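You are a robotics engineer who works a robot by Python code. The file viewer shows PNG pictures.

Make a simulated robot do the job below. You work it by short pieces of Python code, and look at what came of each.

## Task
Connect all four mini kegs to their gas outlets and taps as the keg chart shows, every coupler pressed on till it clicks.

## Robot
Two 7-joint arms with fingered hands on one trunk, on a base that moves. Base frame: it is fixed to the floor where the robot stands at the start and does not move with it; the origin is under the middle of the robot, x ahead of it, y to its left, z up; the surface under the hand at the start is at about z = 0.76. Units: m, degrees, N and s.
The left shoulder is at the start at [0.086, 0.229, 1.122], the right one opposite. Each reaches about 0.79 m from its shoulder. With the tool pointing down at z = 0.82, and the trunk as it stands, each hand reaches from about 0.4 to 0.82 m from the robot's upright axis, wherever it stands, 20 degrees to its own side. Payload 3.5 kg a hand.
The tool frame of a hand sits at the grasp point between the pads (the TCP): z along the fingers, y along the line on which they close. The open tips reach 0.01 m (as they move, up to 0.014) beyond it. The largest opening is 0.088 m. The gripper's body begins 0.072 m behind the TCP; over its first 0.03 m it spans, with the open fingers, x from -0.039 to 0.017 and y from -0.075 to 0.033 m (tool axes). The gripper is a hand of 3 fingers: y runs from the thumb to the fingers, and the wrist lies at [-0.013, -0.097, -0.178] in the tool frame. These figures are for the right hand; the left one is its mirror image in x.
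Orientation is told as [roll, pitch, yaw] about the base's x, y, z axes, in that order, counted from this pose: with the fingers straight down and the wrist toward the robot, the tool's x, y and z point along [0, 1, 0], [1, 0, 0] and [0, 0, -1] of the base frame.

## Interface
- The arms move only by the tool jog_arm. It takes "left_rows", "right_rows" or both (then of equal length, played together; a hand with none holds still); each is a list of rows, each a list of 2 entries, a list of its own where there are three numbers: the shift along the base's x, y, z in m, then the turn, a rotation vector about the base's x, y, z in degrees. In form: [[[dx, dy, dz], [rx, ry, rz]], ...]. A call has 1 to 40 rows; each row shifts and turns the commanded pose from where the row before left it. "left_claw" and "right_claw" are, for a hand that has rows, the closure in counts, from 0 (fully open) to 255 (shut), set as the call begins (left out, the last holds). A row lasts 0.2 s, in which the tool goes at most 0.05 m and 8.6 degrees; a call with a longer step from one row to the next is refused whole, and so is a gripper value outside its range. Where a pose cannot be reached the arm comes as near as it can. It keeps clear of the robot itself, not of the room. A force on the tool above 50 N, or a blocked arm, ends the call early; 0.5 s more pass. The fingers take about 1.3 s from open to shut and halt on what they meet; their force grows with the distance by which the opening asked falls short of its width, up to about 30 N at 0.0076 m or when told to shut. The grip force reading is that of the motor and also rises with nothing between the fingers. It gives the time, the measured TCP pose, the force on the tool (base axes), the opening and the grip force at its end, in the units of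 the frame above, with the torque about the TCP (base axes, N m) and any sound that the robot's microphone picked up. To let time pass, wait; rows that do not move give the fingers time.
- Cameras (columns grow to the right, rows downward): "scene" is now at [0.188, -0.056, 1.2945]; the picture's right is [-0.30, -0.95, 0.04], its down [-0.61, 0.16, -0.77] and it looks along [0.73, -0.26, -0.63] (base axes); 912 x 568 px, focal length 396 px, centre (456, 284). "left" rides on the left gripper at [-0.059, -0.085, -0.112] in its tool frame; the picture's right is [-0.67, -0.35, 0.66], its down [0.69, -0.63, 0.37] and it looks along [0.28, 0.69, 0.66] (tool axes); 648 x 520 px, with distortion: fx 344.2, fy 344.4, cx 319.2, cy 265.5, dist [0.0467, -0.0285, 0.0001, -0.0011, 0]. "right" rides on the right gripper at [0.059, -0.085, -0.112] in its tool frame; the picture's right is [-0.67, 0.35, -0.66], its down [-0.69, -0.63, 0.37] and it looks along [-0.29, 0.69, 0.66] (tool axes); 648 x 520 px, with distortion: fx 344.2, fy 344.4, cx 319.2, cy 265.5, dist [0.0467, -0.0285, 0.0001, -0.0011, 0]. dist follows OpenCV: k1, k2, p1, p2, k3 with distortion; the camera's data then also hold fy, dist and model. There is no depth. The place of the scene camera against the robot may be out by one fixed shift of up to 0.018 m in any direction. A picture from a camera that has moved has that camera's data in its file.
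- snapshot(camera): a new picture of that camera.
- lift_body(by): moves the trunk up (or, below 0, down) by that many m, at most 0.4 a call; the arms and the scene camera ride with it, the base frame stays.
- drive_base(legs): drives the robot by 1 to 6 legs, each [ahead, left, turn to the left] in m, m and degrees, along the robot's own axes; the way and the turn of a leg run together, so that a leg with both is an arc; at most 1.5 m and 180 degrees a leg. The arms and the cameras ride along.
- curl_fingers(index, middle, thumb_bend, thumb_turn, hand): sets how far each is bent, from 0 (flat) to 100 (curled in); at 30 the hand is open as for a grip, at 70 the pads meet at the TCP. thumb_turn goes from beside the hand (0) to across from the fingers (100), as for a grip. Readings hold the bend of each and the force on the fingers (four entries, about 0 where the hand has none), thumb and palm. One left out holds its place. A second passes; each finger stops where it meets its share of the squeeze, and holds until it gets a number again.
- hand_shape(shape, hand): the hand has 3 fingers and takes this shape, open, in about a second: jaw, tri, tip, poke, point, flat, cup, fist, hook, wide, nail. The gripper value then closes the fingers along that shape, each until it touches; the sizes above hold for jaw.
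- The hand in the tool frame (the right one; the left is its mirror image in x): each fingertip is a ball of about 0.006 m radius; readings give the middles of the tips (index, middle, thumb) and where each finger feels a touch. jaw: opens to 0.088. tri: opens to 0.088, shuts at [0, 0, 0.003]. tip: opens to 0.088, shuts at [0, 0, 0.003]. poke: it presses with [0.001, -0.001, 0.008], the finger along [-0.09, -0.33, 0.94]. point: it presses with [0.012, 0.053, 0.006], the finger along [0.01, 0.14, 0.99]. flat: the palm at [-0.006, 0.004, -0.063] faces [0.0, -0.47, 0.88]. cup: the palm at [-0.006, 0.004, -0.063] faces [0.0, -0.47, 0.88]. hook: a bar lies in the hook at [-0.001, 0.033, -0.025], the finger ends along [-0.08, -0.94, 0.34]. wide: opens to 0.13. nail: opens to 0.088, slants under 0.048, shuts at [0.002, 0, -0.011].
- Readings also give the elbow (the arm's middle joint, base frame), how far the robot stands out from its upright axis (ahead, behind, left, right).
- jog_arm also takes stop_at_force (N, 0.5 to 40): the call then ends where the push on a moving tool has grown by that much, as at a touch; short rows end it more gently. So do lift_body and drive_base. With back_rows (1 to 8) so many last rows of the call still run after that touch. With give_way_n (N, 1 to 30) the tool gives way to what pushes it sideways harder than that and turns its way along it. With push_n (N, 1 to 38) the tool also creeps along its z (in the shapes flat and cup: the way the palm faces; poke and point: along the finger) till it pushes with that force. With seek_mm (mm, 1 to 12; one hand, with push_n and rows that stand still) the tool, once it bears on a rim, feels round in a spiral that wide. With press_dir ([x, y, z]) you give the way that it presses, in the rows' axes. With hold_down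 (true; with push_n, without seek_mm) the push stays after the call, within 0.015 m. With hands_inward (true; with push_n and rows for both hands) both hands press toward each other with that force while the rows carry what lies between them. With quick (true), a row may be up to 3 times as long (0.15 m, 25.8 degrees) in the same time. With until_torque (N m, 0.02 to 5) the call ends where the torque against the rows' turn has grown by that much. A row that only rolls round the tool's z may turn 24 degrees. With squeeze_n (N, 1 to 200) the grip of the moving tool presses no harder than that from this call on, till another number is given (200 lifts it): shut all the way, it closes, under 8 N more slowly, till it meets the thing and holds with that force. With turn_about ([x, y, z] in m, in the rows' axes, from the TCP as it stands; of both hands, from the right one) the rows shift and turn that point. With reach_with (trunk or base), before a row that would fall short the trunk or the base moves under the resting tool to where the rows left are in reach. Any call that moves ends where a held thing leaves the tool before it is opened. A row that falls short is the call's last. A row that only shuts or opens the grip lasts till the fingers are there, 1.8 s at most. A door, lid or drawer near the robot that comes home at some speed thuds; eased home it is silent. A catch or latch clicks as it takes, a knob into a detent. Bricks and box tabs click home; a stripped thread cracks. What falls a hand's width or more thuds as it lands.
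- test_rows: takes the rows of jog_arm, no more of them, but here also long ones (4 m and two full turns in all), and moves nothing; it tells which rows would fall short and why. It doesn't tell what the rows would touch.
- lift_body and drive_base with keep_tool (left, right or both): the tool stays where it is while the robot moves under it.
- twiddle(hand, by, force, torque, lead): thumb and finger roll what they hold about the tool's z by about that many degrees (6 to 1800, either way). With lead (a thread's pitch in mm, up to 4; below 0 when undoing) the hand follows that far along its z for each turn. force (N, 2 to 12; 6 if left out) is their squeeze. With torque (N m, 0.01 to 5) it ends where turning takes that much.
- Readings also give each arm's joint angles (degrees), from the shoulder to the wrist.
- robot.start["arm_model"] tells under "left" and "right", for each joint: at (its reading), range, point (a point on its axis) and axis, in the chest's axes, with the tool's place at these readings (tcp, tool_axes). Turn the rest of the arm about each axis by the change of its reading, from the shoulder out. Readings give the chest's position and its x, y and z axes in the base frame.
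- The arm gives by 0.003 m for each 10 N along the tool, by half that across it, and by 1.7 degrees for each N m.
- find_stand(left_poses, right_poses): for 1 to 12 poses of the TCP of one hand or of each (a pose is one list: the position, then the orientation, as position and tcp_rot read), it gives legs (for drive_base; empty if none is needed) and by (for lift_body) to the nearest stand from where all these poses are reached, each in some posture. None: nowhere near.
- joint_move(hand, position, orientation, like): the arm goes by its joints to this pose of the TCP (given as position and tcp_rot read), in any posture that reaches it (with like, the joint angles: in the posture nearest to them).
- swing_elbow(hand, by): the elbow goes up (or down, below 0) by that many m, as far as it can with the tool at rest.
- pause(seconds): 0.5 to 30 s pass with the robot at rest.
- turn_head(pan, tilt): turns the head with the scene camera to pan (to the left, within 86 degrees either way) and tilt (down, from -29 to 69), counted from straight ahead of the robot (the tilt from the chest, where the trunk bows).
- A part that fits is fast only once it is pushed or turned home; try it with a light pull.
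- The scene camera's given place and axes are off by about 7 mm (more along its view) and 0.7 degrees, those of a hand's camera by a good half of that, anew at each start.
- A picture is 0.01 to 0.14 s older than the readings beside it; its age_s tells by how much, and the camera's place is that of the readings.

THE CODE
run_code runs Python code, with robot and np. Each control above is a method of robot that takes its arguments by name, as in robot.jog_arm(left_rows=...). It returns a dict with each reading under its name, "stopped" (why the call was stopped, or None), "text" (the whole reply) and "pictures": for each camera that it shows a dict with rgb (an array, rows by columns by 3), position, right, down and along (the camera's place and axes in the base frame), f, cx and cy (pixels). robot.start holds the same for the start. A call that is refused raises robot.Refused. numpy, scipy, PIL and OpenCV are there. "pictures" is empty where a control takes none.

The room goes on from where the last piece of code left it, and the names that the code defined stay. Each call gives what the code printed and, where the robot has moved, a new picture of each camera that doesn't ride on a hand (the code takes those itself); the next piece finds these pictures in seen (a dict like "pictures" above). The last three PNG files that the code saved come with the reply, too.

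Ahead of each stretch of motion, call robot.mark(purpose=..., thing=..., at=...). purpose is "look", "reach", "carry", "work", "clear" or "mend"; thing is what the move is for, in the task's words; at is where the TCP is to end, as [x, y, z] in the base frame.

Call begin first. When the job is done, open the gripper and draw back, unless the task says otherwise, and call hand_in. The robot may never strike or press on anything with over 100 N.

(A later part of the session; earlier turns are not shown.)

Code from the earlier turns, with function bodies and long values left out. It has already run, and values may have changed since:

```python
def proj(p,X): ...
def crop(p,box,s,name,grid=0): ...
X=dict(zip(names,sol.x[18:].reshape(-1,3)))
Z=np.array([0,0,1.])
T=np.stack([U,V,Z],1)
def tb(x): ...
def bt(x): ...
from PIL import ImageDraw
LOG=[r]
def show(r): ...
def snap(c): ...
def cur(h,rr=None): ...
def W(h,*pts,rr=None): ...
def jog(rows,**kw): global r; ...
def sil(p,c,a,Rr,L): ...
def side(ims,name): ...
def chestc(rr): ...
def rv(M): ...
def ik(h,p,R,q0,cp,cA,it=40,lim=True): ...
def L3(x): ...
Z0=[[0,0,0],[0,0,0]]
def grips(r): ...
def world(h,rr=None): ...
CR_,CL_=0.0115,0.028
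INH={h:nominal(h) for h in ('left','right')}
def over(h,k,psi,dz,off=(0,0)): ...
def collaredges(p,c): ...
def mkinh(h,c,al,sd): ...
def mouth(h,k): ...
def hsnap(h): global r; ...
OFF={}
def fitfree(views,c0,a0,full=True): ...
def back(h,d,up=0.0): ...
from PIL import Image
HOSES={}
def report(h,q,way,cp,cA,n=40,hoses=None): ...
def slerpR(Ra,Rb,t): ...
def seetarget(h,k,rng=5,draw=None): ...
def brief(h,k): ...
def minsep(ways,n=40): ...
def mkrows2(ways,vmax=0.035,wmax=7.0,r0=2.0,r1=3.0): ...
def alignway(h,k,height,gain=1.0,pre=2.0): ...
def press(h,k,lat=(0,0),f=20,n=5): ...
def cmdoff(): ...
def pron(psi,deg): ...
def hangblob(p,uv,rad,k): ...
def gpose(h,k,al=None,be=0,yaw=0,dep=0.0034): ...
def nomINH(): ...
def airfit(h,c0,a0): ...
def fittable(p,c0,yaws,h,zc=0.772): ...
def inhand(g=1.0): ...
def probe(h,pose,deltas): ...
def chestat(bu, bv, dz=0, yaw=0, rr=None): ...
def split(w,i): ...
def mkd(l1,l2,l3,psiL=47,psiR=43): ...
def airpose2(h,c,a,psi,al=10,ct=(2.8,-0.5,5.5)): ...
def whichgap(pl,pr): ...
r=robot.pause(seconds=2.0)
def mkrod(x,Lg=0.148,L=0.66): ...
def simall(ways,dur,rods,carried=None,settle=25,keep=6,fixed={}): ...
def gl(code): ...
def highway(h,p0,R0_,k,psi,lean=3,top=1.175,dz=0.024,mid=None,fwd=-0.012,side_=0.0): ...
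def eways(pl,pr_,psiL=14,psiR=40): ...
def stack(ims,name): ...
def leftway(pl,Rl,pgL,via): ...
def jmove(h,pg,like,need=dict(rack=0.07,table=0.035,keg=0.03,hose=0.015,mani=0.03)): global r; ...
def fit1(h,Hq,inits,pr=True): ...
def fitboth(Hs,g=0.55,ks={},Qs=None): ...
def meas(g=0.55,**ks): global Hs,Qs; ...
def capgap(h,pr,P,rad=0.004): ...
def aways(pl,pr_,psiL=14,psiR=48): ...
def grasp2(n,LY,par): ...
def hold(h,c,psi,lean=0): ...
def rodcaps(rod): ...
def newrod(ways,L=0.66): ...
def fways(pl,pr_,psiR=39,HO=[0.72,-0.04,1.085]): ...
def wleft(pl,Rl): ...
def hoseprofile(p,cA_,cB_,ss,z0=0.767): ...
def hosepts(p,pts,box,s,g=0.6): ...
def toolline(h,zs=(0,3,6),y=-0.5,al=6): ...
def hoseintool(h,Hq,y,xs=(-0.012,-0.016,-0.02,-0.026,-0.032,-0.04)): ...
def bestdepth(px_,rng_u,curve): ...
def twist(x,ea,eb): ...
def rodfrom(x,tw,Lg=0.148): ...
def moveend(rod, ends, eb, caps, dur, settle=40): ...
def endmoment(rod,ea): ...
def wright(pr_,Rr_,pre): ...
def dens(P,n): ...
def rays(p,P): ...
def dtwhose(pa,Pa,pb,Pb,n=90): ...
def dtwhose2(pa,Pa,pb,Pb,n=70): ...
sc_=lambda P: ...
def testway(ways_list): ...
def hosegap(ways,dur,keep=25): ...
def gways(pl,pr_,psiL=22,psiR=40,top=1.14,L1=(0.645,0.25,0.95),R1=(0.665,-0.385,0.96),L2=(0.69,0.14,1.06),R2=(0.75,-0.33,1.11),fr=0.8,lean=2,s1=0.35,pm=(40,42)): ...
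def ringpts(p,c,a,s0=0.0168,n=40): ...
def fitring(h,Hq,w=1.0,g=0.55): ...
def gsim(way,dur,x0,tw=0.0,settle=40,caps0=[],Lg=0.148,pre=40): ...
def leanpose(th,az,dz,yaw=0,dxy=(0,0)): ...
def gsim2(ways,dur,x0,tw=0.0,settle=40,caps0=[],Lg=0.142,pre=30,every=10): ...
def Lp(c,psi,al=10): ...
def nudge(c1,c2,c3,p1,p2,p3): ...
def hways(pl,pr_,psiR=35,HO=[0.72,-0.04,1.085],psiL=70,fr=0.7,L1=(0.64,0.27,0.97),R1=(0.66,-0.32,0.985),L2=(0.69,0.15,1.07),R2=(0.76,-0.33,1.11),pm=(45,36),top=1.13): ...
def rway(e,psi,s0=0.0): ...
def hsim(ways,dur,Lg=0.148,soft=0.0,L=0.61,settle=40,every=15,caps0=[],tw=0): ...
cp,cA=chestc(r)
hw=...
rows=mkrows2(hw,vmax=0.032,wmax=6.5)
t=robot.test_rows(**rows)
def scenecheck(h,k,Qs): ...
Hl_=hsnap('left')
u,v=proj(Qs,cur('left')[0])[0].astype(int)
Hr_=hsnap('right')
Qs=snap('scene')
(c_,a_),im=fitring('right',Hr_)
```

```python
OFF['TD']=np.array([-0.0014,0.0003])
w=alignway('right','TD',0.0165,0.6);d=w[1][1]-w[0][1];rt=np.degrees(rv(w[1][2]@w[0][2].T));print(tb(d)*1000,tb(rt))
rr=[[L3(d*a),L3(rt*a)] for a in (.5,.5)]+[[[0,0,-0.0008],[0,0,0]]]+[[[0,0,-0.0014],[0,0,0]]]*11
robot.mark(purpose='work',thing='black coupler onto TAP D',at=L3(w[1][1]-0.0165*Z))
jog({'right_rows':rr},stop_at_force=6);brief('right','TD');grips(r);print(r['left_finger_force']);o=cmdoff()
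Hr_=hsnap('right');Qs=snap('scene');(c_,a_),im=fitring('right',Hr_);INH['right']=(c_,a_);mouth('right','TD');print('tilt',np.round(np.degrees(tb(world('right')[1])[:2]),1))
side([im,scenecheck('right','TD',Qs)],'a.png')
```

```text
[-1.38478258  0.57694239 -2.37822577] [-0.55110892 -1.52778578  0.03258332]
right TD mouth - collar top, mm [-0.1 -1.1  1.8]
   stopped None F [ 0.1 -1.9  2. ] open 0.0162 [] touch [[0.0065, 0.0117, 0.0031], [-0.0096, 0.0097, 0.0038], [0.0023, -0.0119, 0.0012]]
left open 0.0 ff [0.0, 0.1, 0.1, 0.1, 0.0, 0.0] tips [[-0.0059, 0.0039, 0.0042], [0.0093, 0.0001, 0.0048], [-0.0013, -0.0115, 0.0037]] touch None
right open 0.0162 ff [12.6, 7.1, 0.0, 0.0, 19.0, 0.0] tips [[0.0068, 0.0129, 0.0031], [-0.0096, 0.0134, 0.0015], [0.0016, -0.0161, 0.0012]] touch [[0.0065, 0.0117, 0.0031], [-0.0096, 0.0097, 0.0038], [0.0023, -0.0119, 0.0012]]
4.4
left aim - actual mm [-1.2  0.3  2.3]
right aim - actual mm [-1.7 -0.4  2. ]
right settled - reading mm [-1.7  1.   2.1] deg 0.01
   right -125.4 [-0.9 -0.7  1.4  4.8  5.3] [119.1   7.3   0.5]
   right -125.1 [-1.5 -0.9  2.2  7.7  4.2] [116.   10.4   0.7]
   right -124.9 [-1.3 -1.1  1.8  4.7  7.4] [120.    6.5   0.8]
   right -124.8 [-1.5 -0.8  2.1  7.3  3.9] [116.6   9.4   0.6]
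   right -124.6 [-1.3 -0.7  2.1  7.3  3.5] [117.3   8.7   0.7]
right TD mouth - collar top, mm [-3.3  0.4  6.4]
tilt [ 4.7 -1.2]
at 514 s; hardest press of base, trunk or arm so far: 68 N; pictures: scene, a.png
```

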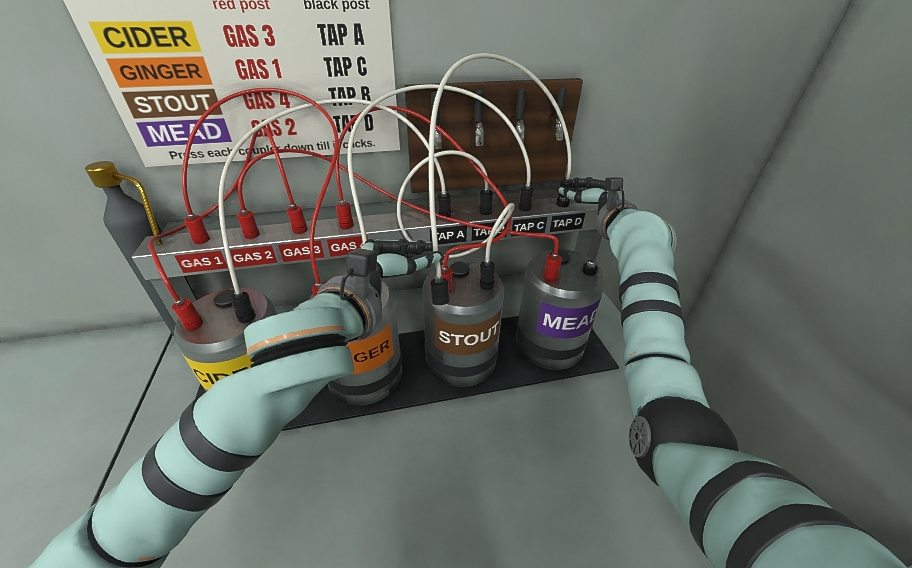

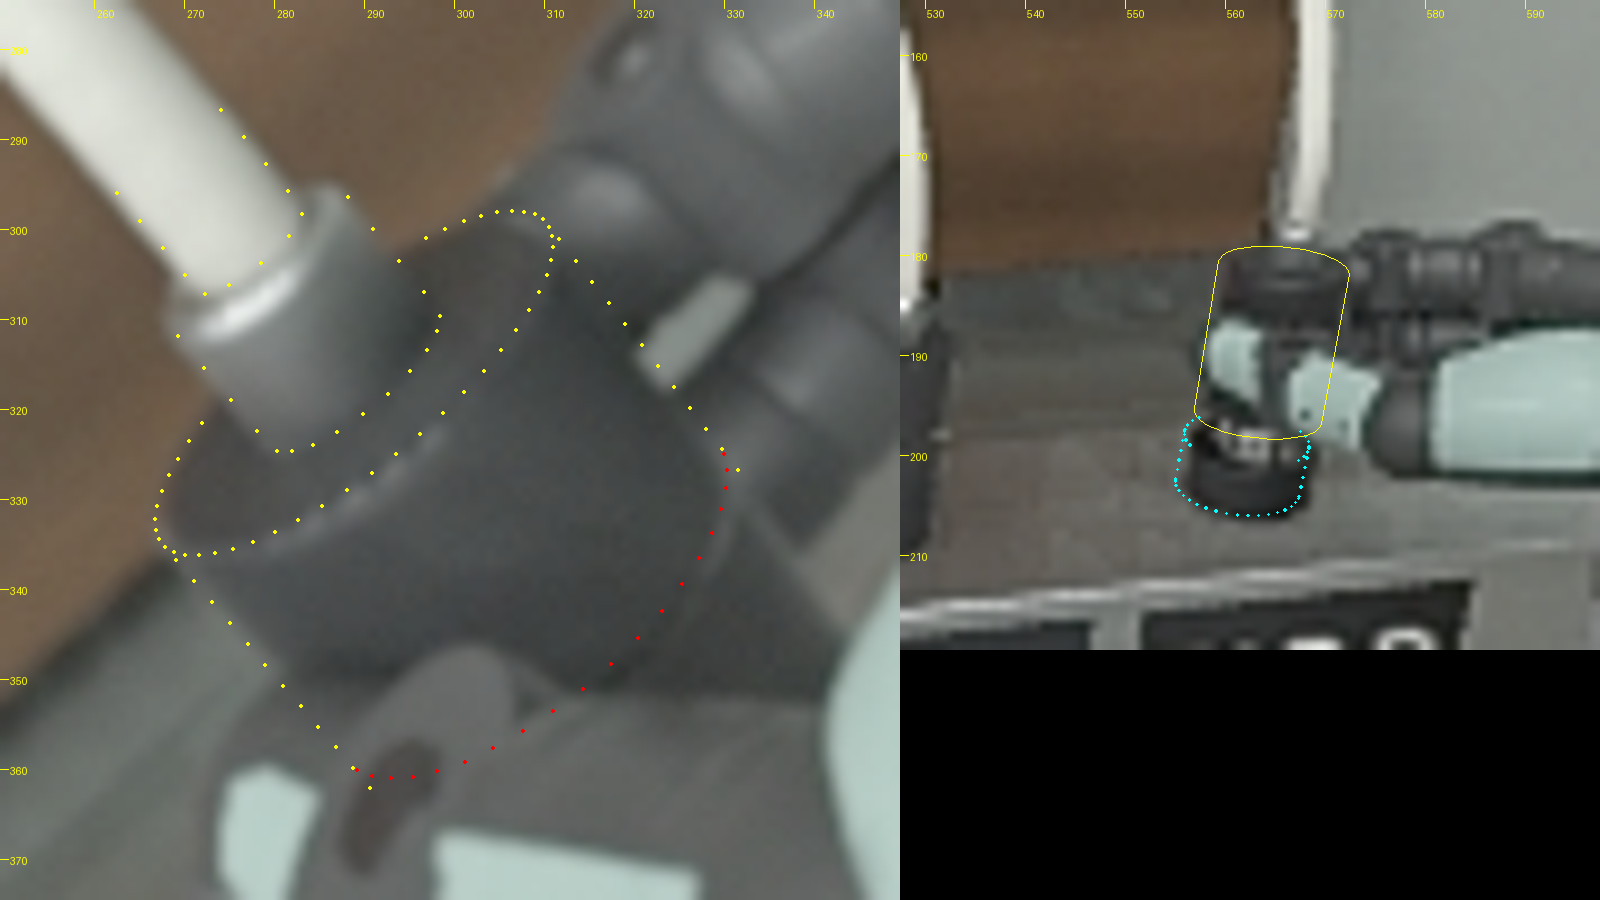

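```python
ok=press('right','TD',lat=(0.0002,-0.0006),f=21,n=9);print(ok);grips(r);print(r['left_finger_force']);o=cmdoff()
Qs=snap('scene');scenecheck('right','TD',Qs).save('a.png')
```

```text
right TD mouth - collar top, mm [-2.8 -0.7 -3.1]
   stopped None F [ 1.4 -1.3 12.4] open 0.0159 ['heard: snap'] touch [[0.005, 0.0116, 0.003], [-0.0091, 0.0101, 0.0028], [0.0013, -0.0127, 0.0019]]
True
left open 0.0 ff [0.0, 0.0, 0.0, 0.0, 0.1, 0.1] tips [[-0.0059, 0.0039, 0.0042], [0.0093, 0.0001, 0.0048], [-0.0013, -0.0115, 0.0037]] touch None
right open 0.0159 ff [12.0, 8.4, 0.0, 0.1, 19.8, 0.0] tips [[0.0046, 0.0142, 0.0046], [-0.0089, 0.0127, 0.0035], [0.0022, -0.0151, 0.0014]] touch [[0.005, 0.0116, 0.003], [-0.0091, 0.0101, 0.0028], [0.0013, -0.0127, 0.0019]]
4.5
left aim - actual mm [-0.6 -0.8  1.7]
right aim - actual mm [-0.3 -0.9 -7.9]
at 517 s; hardest press of base, trunk or arm so far: 68 N; pictures: scene, a.png
```

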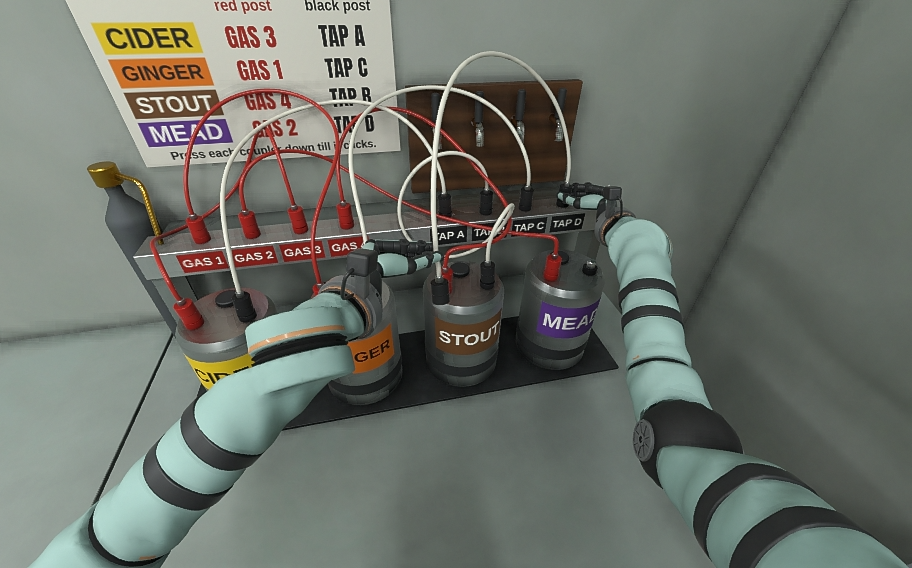

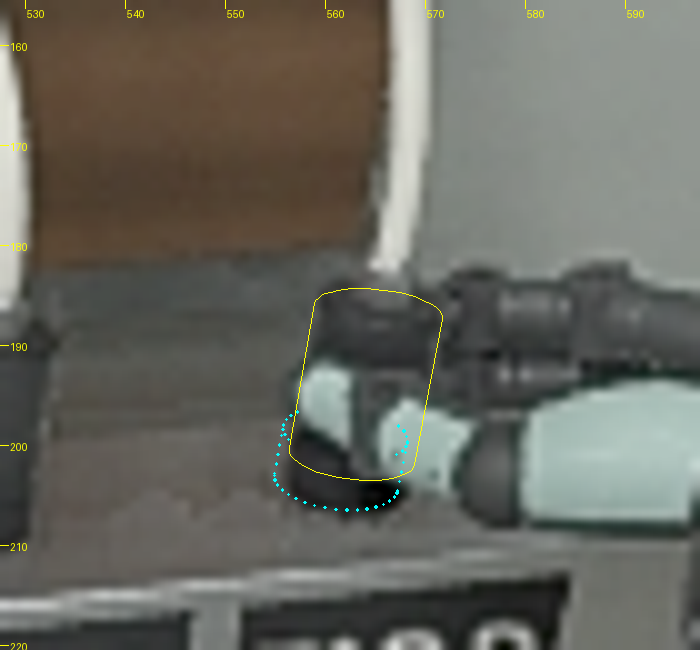

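```python
jog({'right_rows':[[[0,0,d_],[0,0,0]] for d_ in (0.005,0.005,0.004,0.0018)]+[Z0]*2});brief('right','TD');print(r['right_mean force']);grips(r);print(r['left_finger_force']);o=cmdoff()
Qs=snap('scene');scenecheck('right','TD',Qs).save('b.png')
Hl_=hsnap('left');Qs=snap('scene');cH,aH=fitfree([Hl_,Qs],bt([0.715,-0.04,1.033]),bt([0.2,0.03,0.98])/np.linalg.norm([0.2,0.03,0.98]))
```

```text
right TD mouth - collar top, mm [-2.1 -2.5  0.4]
   stopped None F [-3.8  1.4 -2. ] open 0.0158 [] touch [[0.0048, 0.0096, 0.0033], [-0.0097, 0.009, 0.0029], [-0.0003, -0.0125, 0.0022]]
[-2.82, 2.8, -1.33]
left open 0.0 ff [0.0, 0.0, 0.0, 0.0, 0.0, 0.1] tips [[-0.0059, 0.0039, 0.0042], [0.0093, 0.0001, 0.0048], [-0.0013, -0.0115, 0.0037]] touch None
right open 0.0158 ff [10.4, 7.0, 0.0, 0.0, 21.4, 0.0] tips [[0.0052, 0.0132, 0.0033], [-0.0096, 0.0128, 0.002], [-0.0013, -0.0158, 0.0019]] touch [[0.0048, 0.0096, 0.0033], [-0.0097, 0.009, 0.0029], [-0.0003, -0.0125, 0.0022]]
4.4
left aim - actual mm [-0.5 -0.1  0.5]
right aim - actual mm [-1.4  1.6  4.8]
left settled - reading mm [0.9 0.2 0.6] deg 0.14
centre [ 0.7134 -0.0431  1.031 ] toward hose [0.19  0.029 0.981] [-413.6 -413.6 -413.3 -405.3 -255.8]
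at 518 s; hardest press of base, trunk or arm so far: 68 N; pictures: scene, b.png, a.png
```

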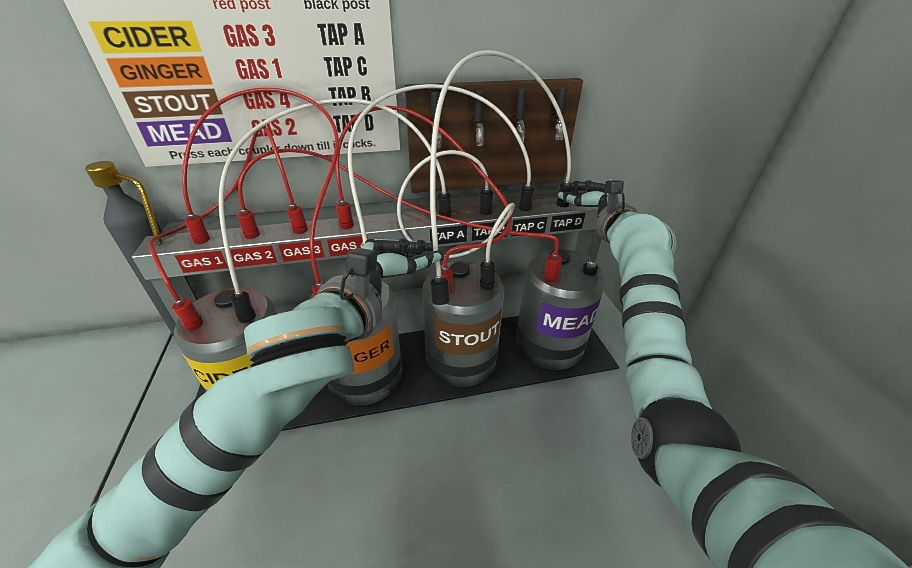

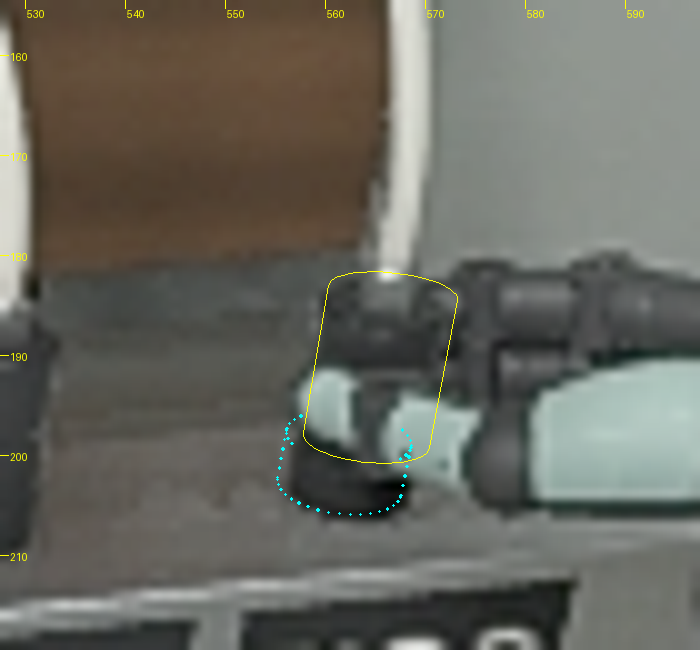

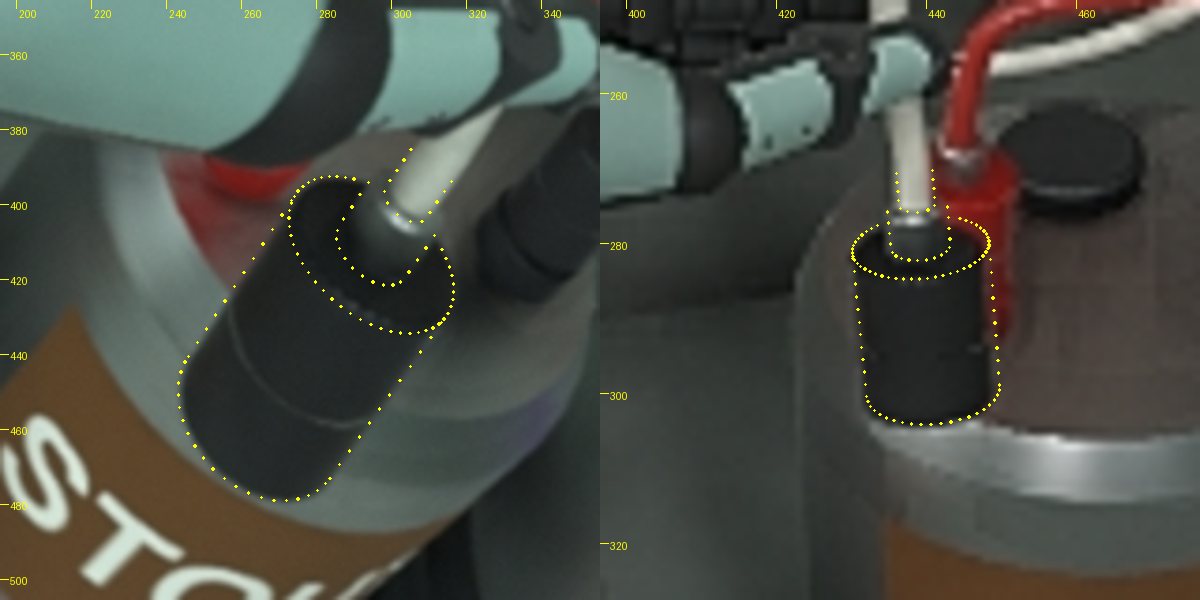

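```python
jog({'right_rows':[[L3(T@np.array([-0.0004,0.0002,0.00175])),[0,0,0]]]*2+[Z0]*2});brief('right','TD');print(r['right_mean force'],r['left_finger_force'])
Qs=snap('scene');scenecheck('right','TD',Qs).save('b.png')
cp,cA=chestc(r);qr0=np.array(r['right_joint angles']);pR,RR_=cur('right');INHtd=INH['right']
HOSES['h']=dens(np.array([tb(cH)+[0.008,0,0.05],(0.745,-0.04,1.17),(0.82,-0.08,1.26),(0.90,-0.17,1.285),(0.945,-0.27,1.22),(0.947,-0.315,1.12),(0.943,-0.318,1.057)]),61)
hs3={k:HOSES[k] for k in 'bdfg'}
for psi in (62,52):
    pg=airpose2('right',cH,aH,psi,al=9,ct=(2.8,-0.5,4.6));pre=(pg[0]-0.04*pg[1][:,2],pg[1]);print(psi,np.round(tb(pre[0]),3),whichgap(cur('left'),pg))
    wr=[(0,pR-0.004*Z,RR_),(0.1,back('right',0.014,0.014)[0],RR_),(0.38,bt([0.81,-0.305,1.085]),slerpR(RR_,pg[1],0.15)),(0.72,bt([0.70,-0.19,1.07]),slerpR(RR_,pg[1],0.7)),(1,*pre)]
    q1=report('right',qr0,wr,cp,cA,hoses=hs3);q2=report('right',q1,[(0,*pre),(1,*pg)],cp,cA,n=6,hoses=hs3)
    INH['right']=mkinh('right',[-2.5,-1,3.5],8,0)
    for q in (q2,ik('right',*pg,np.array([31.7,11.8,-0.6,124,51.5,-90,117]),cp,cA)[0]):
      for psiM in (20,32):
        pe,Re=over('right','MB',psiM,0.023)
        wm=[(0,*pg),(0.3,bt([0.705,-0.14,1.045]),slerpR(pg[1],Re,0.45)),(0.62,bt([0.74,-0.285,1.035]),slerpR(pg[1],Re,0.9)),(0.8,pe+T@np.array([-0.014,0.0,0.008]),Re),(0.9,pe,Re),(1,pe-0.03*Z,Re)]
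        print('   ',psiM,end=' ');report('right',q,wm,cp,cA,hoses=hs3)
INH['right']=INHtd
```

```text
right TD mouth - collar top, mm [-3.5 -1.2  1.6]
   stopped None F [-1.6  1.7 -6.4] open 0.0162 [] touch [[0.0029, 0.0107, 0.0033], [-0.0091, 0.0106, 0.0034], [-0.0021, -0.0132, 0.0025]]
[-1.59, 2.25, -5.32] 4.8
62 [ 0.696 -0.082  1.046] [(0.02, 5, 5), (0.025, 4, 5), (0.026, 5, 4)]
right end q [ 31.  -3.  15. 127.  55. -98.  96.] err 0.000 limit margin [ 97.  20. 111.  14. 100.  64.  75.] {'table': '0.023@0.87', 'handtable': '0.234@0.00', 'rack': '0.170@0.26', 'keg': '0.029@0.00', 'mani': '0.004@0.00', 'hose': '0.053@0.00'}
right end q [ 32.  -7.  11. 123.  47. -92.  93.] err 0.000 limit margin [ 97.  16. 132.  17. 109.  66.  76.] {'table': '0.024@0.00', 'handtable': '0.252@1.00', 'rack': '0.246@0.00', 'keg': '0.059@1.00', 'mani': '0.171@1.00', 'hose': '0.048@1.00'}
    20 right end q [ 31.   3.  29. 100.  13. -42.  87.] err 0.000 limit margin [ 92.  15. 117.  13. 117.  72.  78.] {'table': '0.023@1.00', 'handtable': '0.178@1.00', 'rack': '0.209@0.74', 'keg': '-0.001@1.00', 'mani': '0.092@0.92', 'hose': '0.036@0.90'}
    32 right end q [ 31.   9.  32.  97.  40. -47.  69.] err 0.000 limit margin [ 93.  16. 114.  14. 117.  72.  79.] {'table': '0.025@0.49', 'handtable': '0.178@1.00', 'rack': '0.177@1.00', 'keg': '-0.001@1.00', 'mani': '0.088@0.92', 'hose': '0.045@0.51'}
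    20 right end q [ 26.  14.  17. 100.   5. -43. 109.] err 0.000 limit margin [ 88.  35. 129.  13. 117.  81.  59.] {'table': '0.026@0.05', 'handtable': '0.178@1.00', 'rack': '0.138@0.69', 'keg': '-0.001@1.00', 'mani': '0.092@0.92', 'hose': '0.036@0.90'}
    32 right end q [ 25.  22.  18.  96.  32. -39.  90.] err 0.000 limit margin [ 87.  36. 127.  15. 117.  82.  62.] {'table': '0.027@0.03', 'handtable': '0.178@1.00', 'rack': '0.104@0.72', 'keg': '-0.001@1.00', 'mani': '0.088@0.92', 'hose': '0.045@0.51'}
52 [ 0.689 -0.077  1.047] [(0.016, 5, 5), (0.022, 4, 5), (0.023, 5, 4)]
right end q [ 29. -12.  11. 132.  37. -97.  96.] err 0.000 limit margin [ 95.  11. 111.  10. 111.  64.  76.] {'table': '0.024@0.74', 'handtable': '0.234@0.00', 'rack': '0.173@0.18', 'keg': '0.029@0.00', 'mani': '0.004@0.00', 'hose': '0.053@0.00'}
right end q [ 30. -13.   7. 126.  29. -89.  94.] err 0.000 limit margin [ 95.  10. 136.  12. 127.  67.  76.] {'table': '0.033@0.00', 'handtable': '0.253@1.00', 'rack': '0.280@0.00', 'keg': '0.064@1.00', 'mani': '0.176@1.00', 'hose': '0.055@1.00'}
    20 right end q [ 30.   4.  28. 100.  12. -42.  89.] err 0.000 limit margin [ 92.  10. 118.  12. 135.  75.  77.] {'table': '0.023@1.00', 'handtable': '0.178@1.00', 'rack': '0.202@0.77', 'keg': '-0.001@1.00', 'mani': '0.092@0.92', 'hose': '0.036@0.90'}
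    32 right end q [ 30.  10.  30.  97.  40. -46.  71.] err 0.000 limit margin [ 93.  10. 115.  13. 122.  75.  78.] {'table': '0.026@0.51', 'handtable': '0.178@1.00', 'rack': '0.170@1.00', 'keg': '-0.001@1.00', 'mani': '0.088@0.92', 'hose': '0.045@0.90'}
    20 right end q [ 25.  18.  14. 100.   4. -43. 115.] err 0.000 limit margin [ 87.  31. 132.  12. 132.  78.  54.] {'table': '0.024@0.00', 'handtable': '0.178@1.00', 'rack': '0.122@0.72', 'keg': '-0.001@1.00', 'mani': '0.092@0.92', 'hose': '0.036@0.90'}
    32 right end q [ 24.  25.  15.  96.  30. -37.  96.] err 0.000 limit margin [ 86.  31. 129.  13. 128.  78.  55.] {'table': '0.024@0.00', 'handtable': '0.178@1.00', 'rack': '0.088@0.72', 'keg': '-0.001@1.00', 'mani': '0.088@0.92', 'hose': '0.045@0.90'}
at 519 s; hardest press of base, trunk or arm so far: 68 N; pictures: scene, b.png
```

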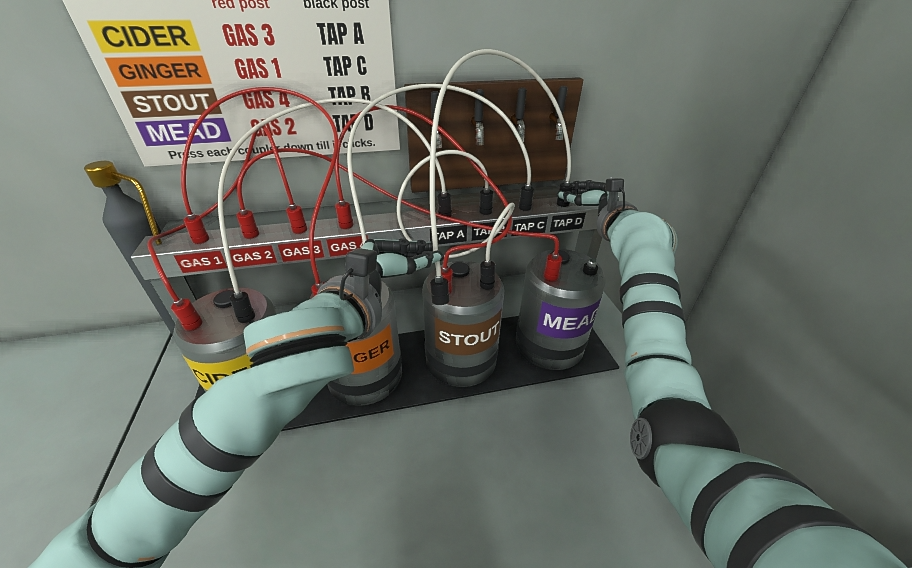

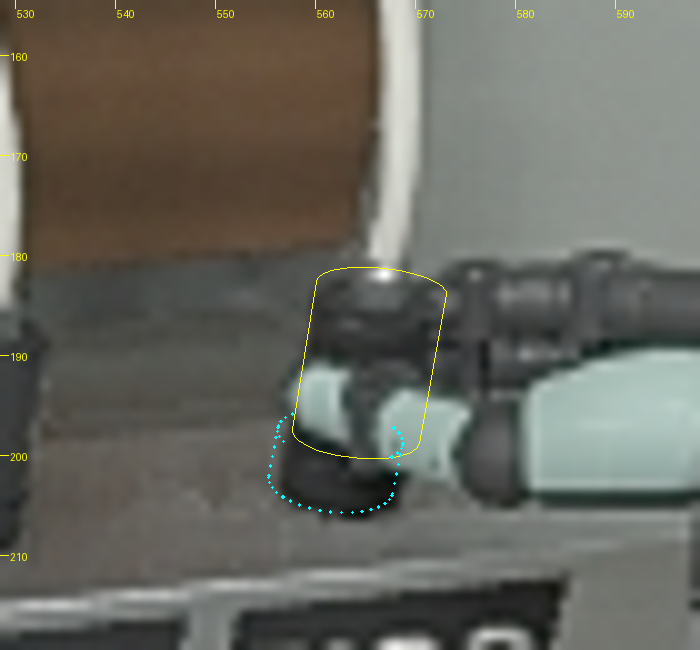

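```python
pg=airpose2('right',cH,aH,62,al=9,ct=(2.8,-0.5,4.6));pre=(pg[0]-0.04*pg[1][:,2],pg[1])
wr=[(0,pR,RR_),(0.1,back('right',0.014,0.016)[0],RR_),(0.38,bt([0.815,-0.30,1.09]),slerpR(RR_,pg[1],0.15)),(0.72,bt([0.705,-0.19,1.078]),slerpR(RR_,pg[1],0.7)),(1,*pre)]
report('right',qr0,wr,cp,cA,hoses=hs3);minsep({'left':[(0,*cur('left')),(1,cur('left')[0]+1e-5,cur('left')[1])],'right':wr})
o=cmdoff();ease=-T@o['right']/3
rows=mkrows2({'right':wr},vmax=0.03,wmax=6);rows['right_rows']=[[L3(ease),[0,0,0]]]*3+rows['right_rows']
t=robot.test_rows(**rows);print(len(rows['right_rows']),t['text'][:60]);assert t['text'].startswith('every')
robot.mark(purpose='reach',thing='black coupler of the Mead tap line (keg end)',at=L3(pre[0]))
jog(rows,right_claw=150);show(r);grips(r)
Hr_=hsnap('right');Hl_=hsnap('left');Qs=snap('scene')
cH2,aH2=fitfree([Hr_,Hl_,Qs],cH,aH);p,R=cur('right');print(R.T@(cH2-p)*1000,R.T@aH2)
side([Image.fromarray(Hl_['rgb']),Image.fromarray(Hr_['rgb'])],'b.png')
```

```text
right end q [ 31.  -4.  16. 127.  55. -99.  95.] err 0.000 limit margin [ 97.  19. 111.  15. 100.  62.  75.] {'table': '0.023@0.90', 'handtable': '0.238@0.00', 'rack': '0.172@0.21', 'keg': '0.033@0.00', 'mani': '0.008@0.00', 'hose': '0.053@0.00'}
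hand-hand gap 0.036 TCP span start 0.363 max 0.364
left aim - actual mm [-1.1  0.1  0.9]
right aim - actual mm [-0.6  0.2  6.9]
20 every row is in reach
right fingertips at the last pose, as 
t 523.2 stopped None
left uvz [ 0.724  -0.0332  1.0834] rot [-80.5, 1.6, 2.5] F [ 0.3 -0.7 -0.5] open 0.0 grip 4.4 elbow [0.442 0.333 0.958] q [53.8, 14.2, -35.2, 105.6, 19.8, -63.2, 138.4]
right uvz [ 0.6946 -0.0816  1.0455] rot [74.9, 8.6, -46.7] F [ 0.3 -1.6  0.1] open 0.0359 grip 0.0 elbow [ 0.335 -0.214  0.881] q [28.0, 12.9, 5.6, 127.0, 54.4, -86.9, 106.7]
   right joints allow a turn about the tool's z of: [40.0, -50.0]
   trunk travel left (down, up): [-0.229, 0.226]
   robot x, y, heading: [0.1597, 0.0372, -17.5]
   stands out: [0.607, 0.257, 0.306, 0.363]
   chest position: [0.1855, 0.0085, 1.1549]
   hardest press of base, trunk or arm so far: 68 N
   stops so far: 3
left open 0.0 ff [0.1, 0.0, 0.0, 0.0, 0.0, 0.1] tips [[-0.0059, 0.0039, 0.0042], [0.0093, 0.0001, 0.0048], [-0.0013, -0.0115, 0.0037]] touch None
right open 0.0359 ff [0.0, 0.0, 0.0, 0.0, 0.0, 0.0] tips [[0.0054, 0.0243, 0.0024], [-0.0099, 0.0239, 0.0025], [0.0004, -0.0252, 0.0023]] touch None
right settled - reading mm [ 2.2 -0.8  0.6] deg 0.16
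left settled - reading mm [0.8 0.3 0.7] deg 0.12
centre [ 0.7117 -0.0424  1.0324] toward hose [0.212 0.025 0.977] [-542.4 -542.3 -542.3 -542.3 -542.2]
[-2.81770676 -4.18244843 44.48943562] [ 0.98970303  0.02481095 -0.14096924]
at 523 s; hardest press of base, trunk or arm so far: 68 N; pictures: scene, a.png, b.png
```

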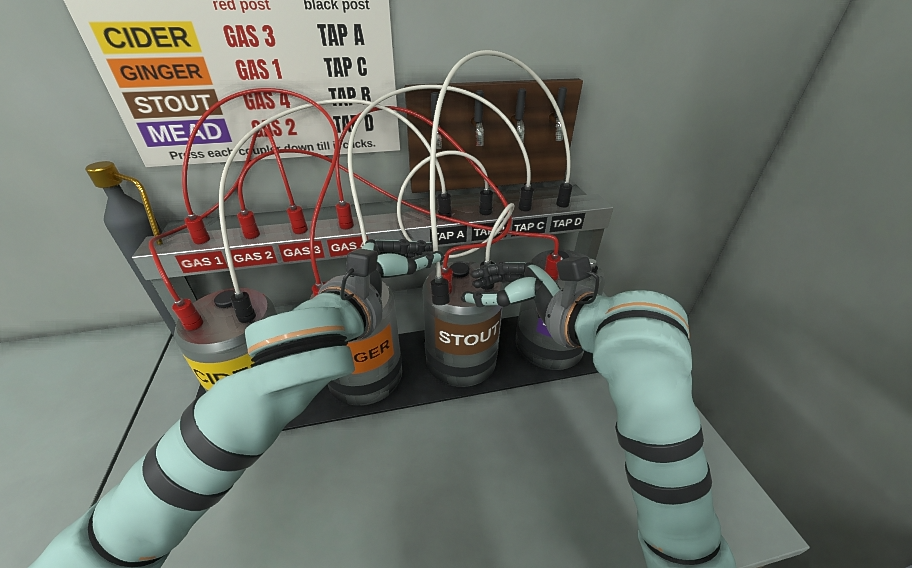

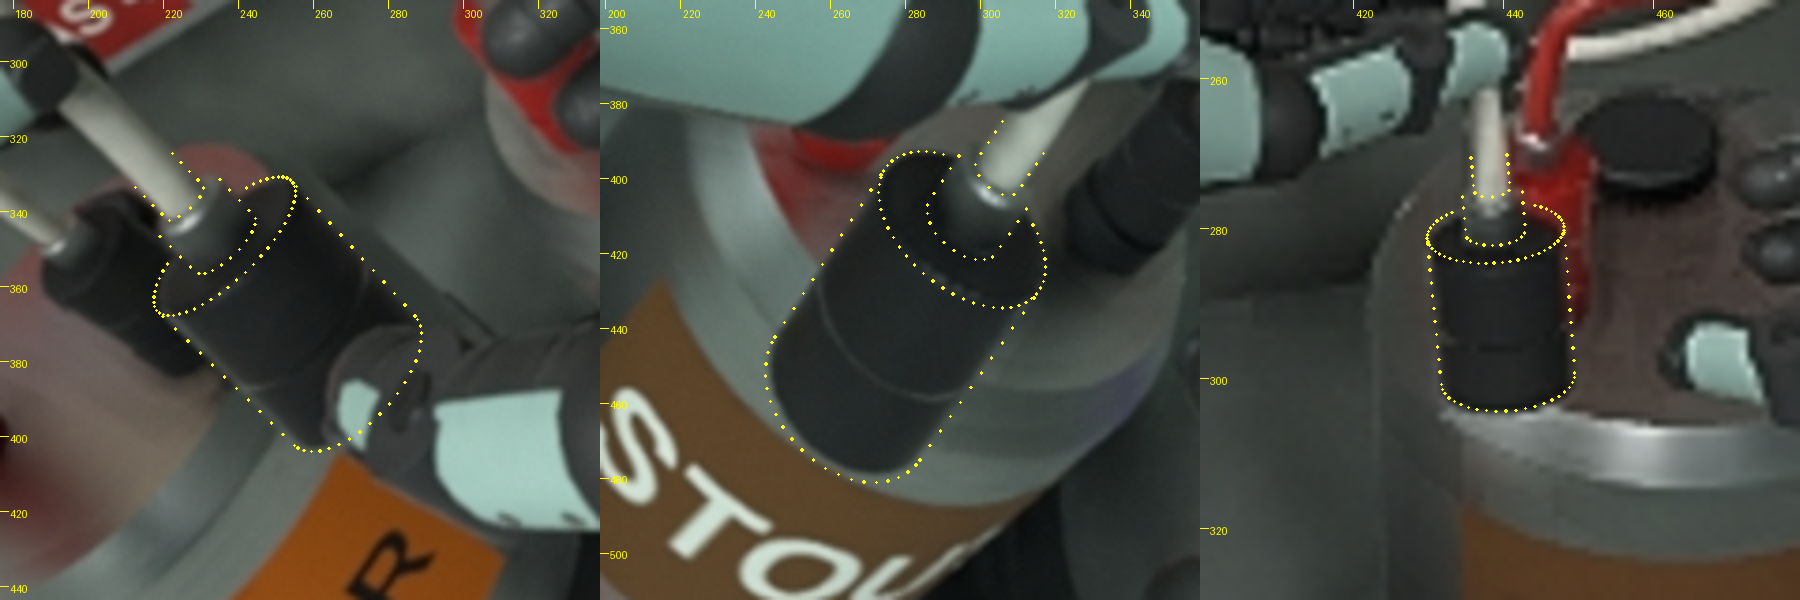

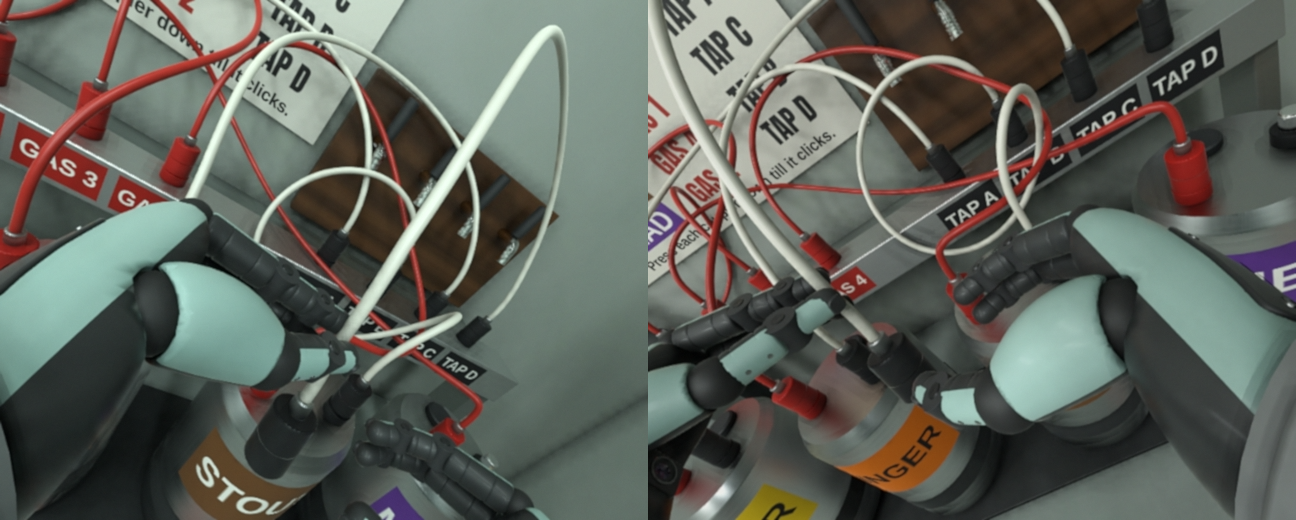

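```python
pg=airpose2('right',cH2,aH2,62,al=9,ct=(2.8,-1.5,3.6));print(tb(pg[0]),whichgap(cur('left'),pg))
robot.mark(purpose='reach',thing='black coupler of the Mead tap line (keg end)',at=L3(pg[0]))
mid=(pg[0]-0.018*pg[1][:,2],pg[1])
rows=mkrows2({'right':W('right',(0.55,*mid),(1,*pg))},vmax=0.009,wmax=4)
jog(rows,right_claw=150,stop_at_force=4);print(r['stopped']);grips(r);print(r['left_finger_force'])
Hr_=hsnap('right');Hl_=hsnap('left');Qs=snap('scene');p,R=cur('right')
c4,a4=fitfree([Hr_],cH2,aH2);print('right only',R.T@(c4-p)*1000,R.T@a4)
c3,a3=fitfree([Hr_,Hl_,Qs],cH2,aH2);print('3 cams',R.T@(c3-p)*1000,R.T@a3);o=cmdoff()
```

```text
[ 0.71230324 -0.04579078  1.03579804] [(0.019, 5, 5), (0.024, 4, 5), (0.025, 5, 4)]
None
left open 0.0 ff [0.0, 0.0, 0.0, 0.0, 0.1, 0.1] tips [[-0.0059, 0.0039, 0.0042], [0.0093, 0.0001, 0.0048], [-0.0013, -0.0115, 0.0037]] touch None
right open 0.0359 ff [0.0, 0.1, 0.0, 0.0, 0.0, 0.1] tips [[0.0054, 0.0243, 0.0024], [-0.0099, 0.0239, 0.0025], [0.0004, -0.0252, 0.0023]] touch None
4.5
right settled - reading mm [0.1 1.5 0.4] deg 0.15
left settled - reading mm [1.  0.3 0.7] deg 0.11
centre [ 0.7147 -0.0392  1.0285] toward hose [0.256 0.035 0.966] [-168.2 -168.2 -165.4 -146.1 -138.7]
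right only [-5.2958415   0.79835883  6.72079632] [ 0.99110068  0.03815623 -0.12752862]
centre [ 0.7104 -0.042   1.0329] toward hose [0.24  0.032 0.97 ] [-470.6 -470.5 -470.5 -470.1 -432.1]
3 cams [-2.76032356 -2.37050742  1.27759341] [ 0.99010795  0.02494869 -0.13807175]
left aim - actual mm [-1.7 -0.2  0.4]
right aim - actual mm [-1.6 -0.2 -0.2]
at 526 s; hardest press of base, trunk or arm so far: 68 N; pictures: scene, a.png
```

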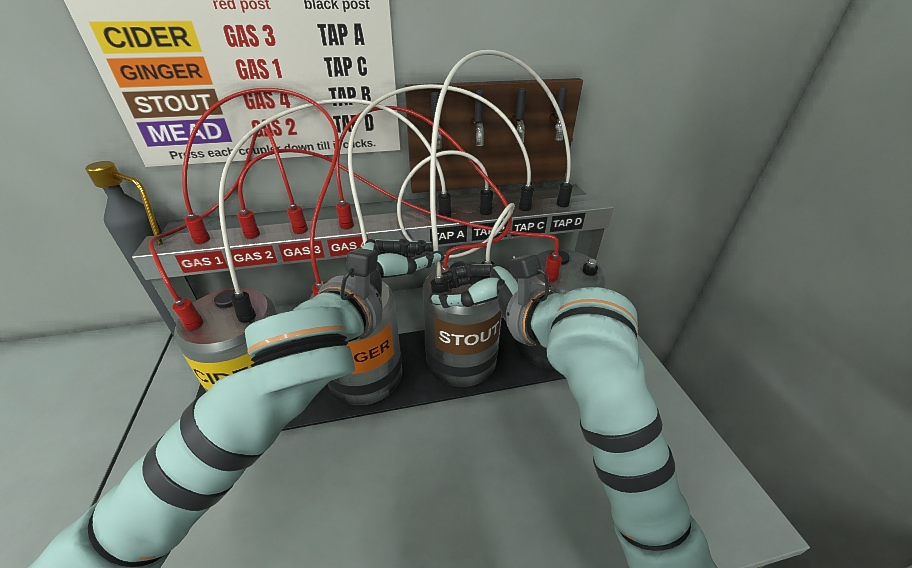

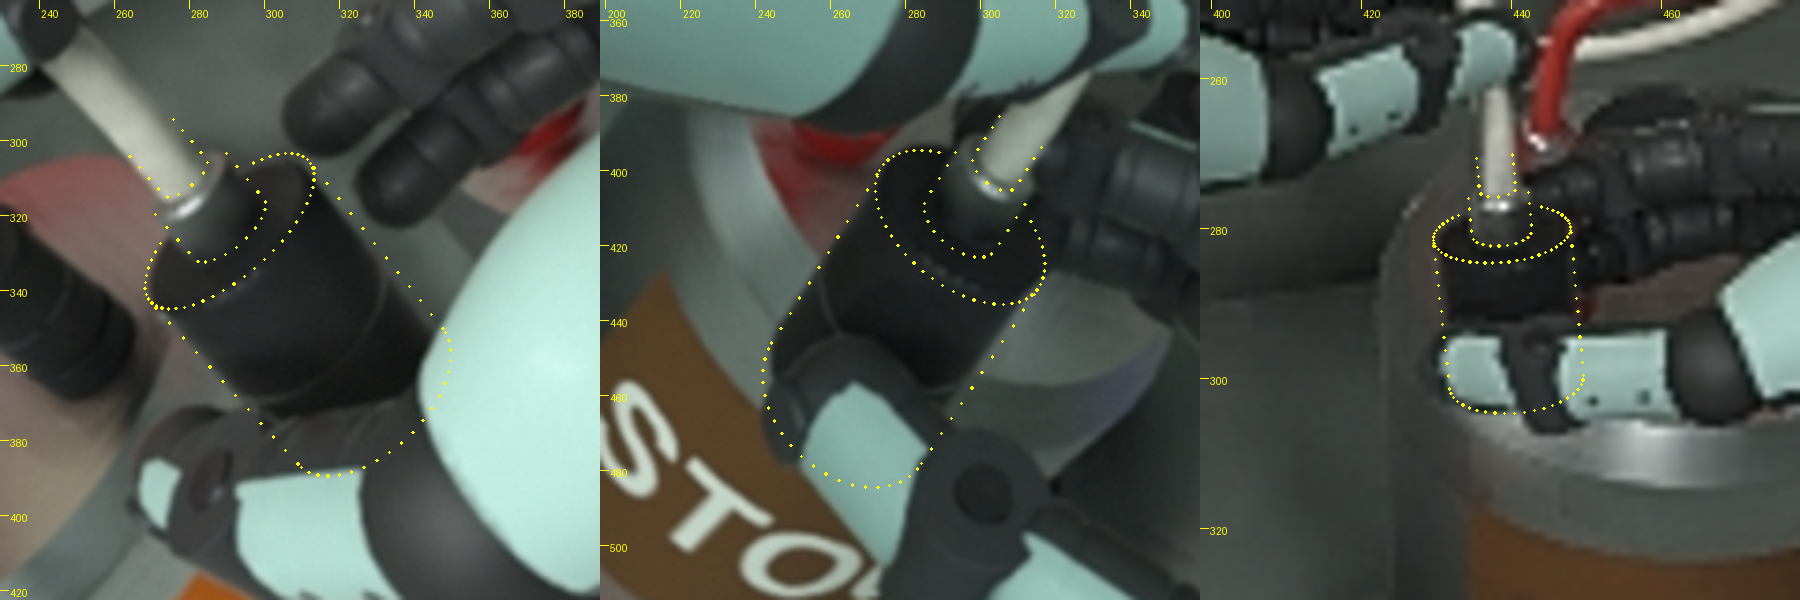

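```python
p,R=cur('right');d=R@np.array([-0.2,-0.9,-1.5])/1000
jog({'right_rows':[[L3(d),[0,0,0]]]+[Z0]*7},right_claw=255,squeeze_n=20);grips(r);print(tb(r['right_ft_force']),r['left_finger_force'])
Hr_=hsnap('right');INH['right']=mkinh('right',[-2.8,-1,3],8,1.5)
(c_,a_),im=fitring('right',Hr_);INH['right']=(c_,a_);im.save('a.png')
```

```text
left open 0.0 ff [0.0, 0.0, 0.0, 0.0, 0.0, 0.0] tips [[-0.0059, 0.0039, 0.0042], [0.0093, 0.0001, 0.0048], [-0.0013, -0.0115, 0.0037]] touch None
right open 0.0148 ff [13.2, 6.3, 0.1, 0.1, 19.4, 0.0] tips [[0.0053, 0.0127, 0.0035], [-0.0091, 0.012, 0.003], [0.0001, -0.0161, 0.002]] touch [[0.0047, 0.01, 0.0029], [-0.0076, 0.0088, 0.004], [0.0004, -0.0129, 0.0021]]
[-0.01823462  1.0438714   0.5       ] 4.4
right settled - reading mm [-0.1  1.4  2.3] deg 0.14
   right -136.3 [-2.6 -2.2  4.4  6.9  5. ] [1.25e+02 1.15e+01 1.00e-01]
   right -136.3 [-2.6 -2.1  4.5  7.2  4.7] [1.251e+02 1.140e+01 1.000e-01]
   right -136.3 [-2.6 -2.1  4.5  7.2  4.7] [1.251e+02 1.140e+01 1.000e-01]
   right -136.3 [-2.6 -2.1  4.5  7.2  4.7] [1.251e+02 1.130e+01 1.000e-01]
   right -136.3 [-2.6 -2.1  4.4  7.2  4.7] [1.249e+02 1.150e+01 1.000e-01]
at 528 s; hardest press of base, trunk or arm so far: 68 N; pictures: scene, a.png
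```

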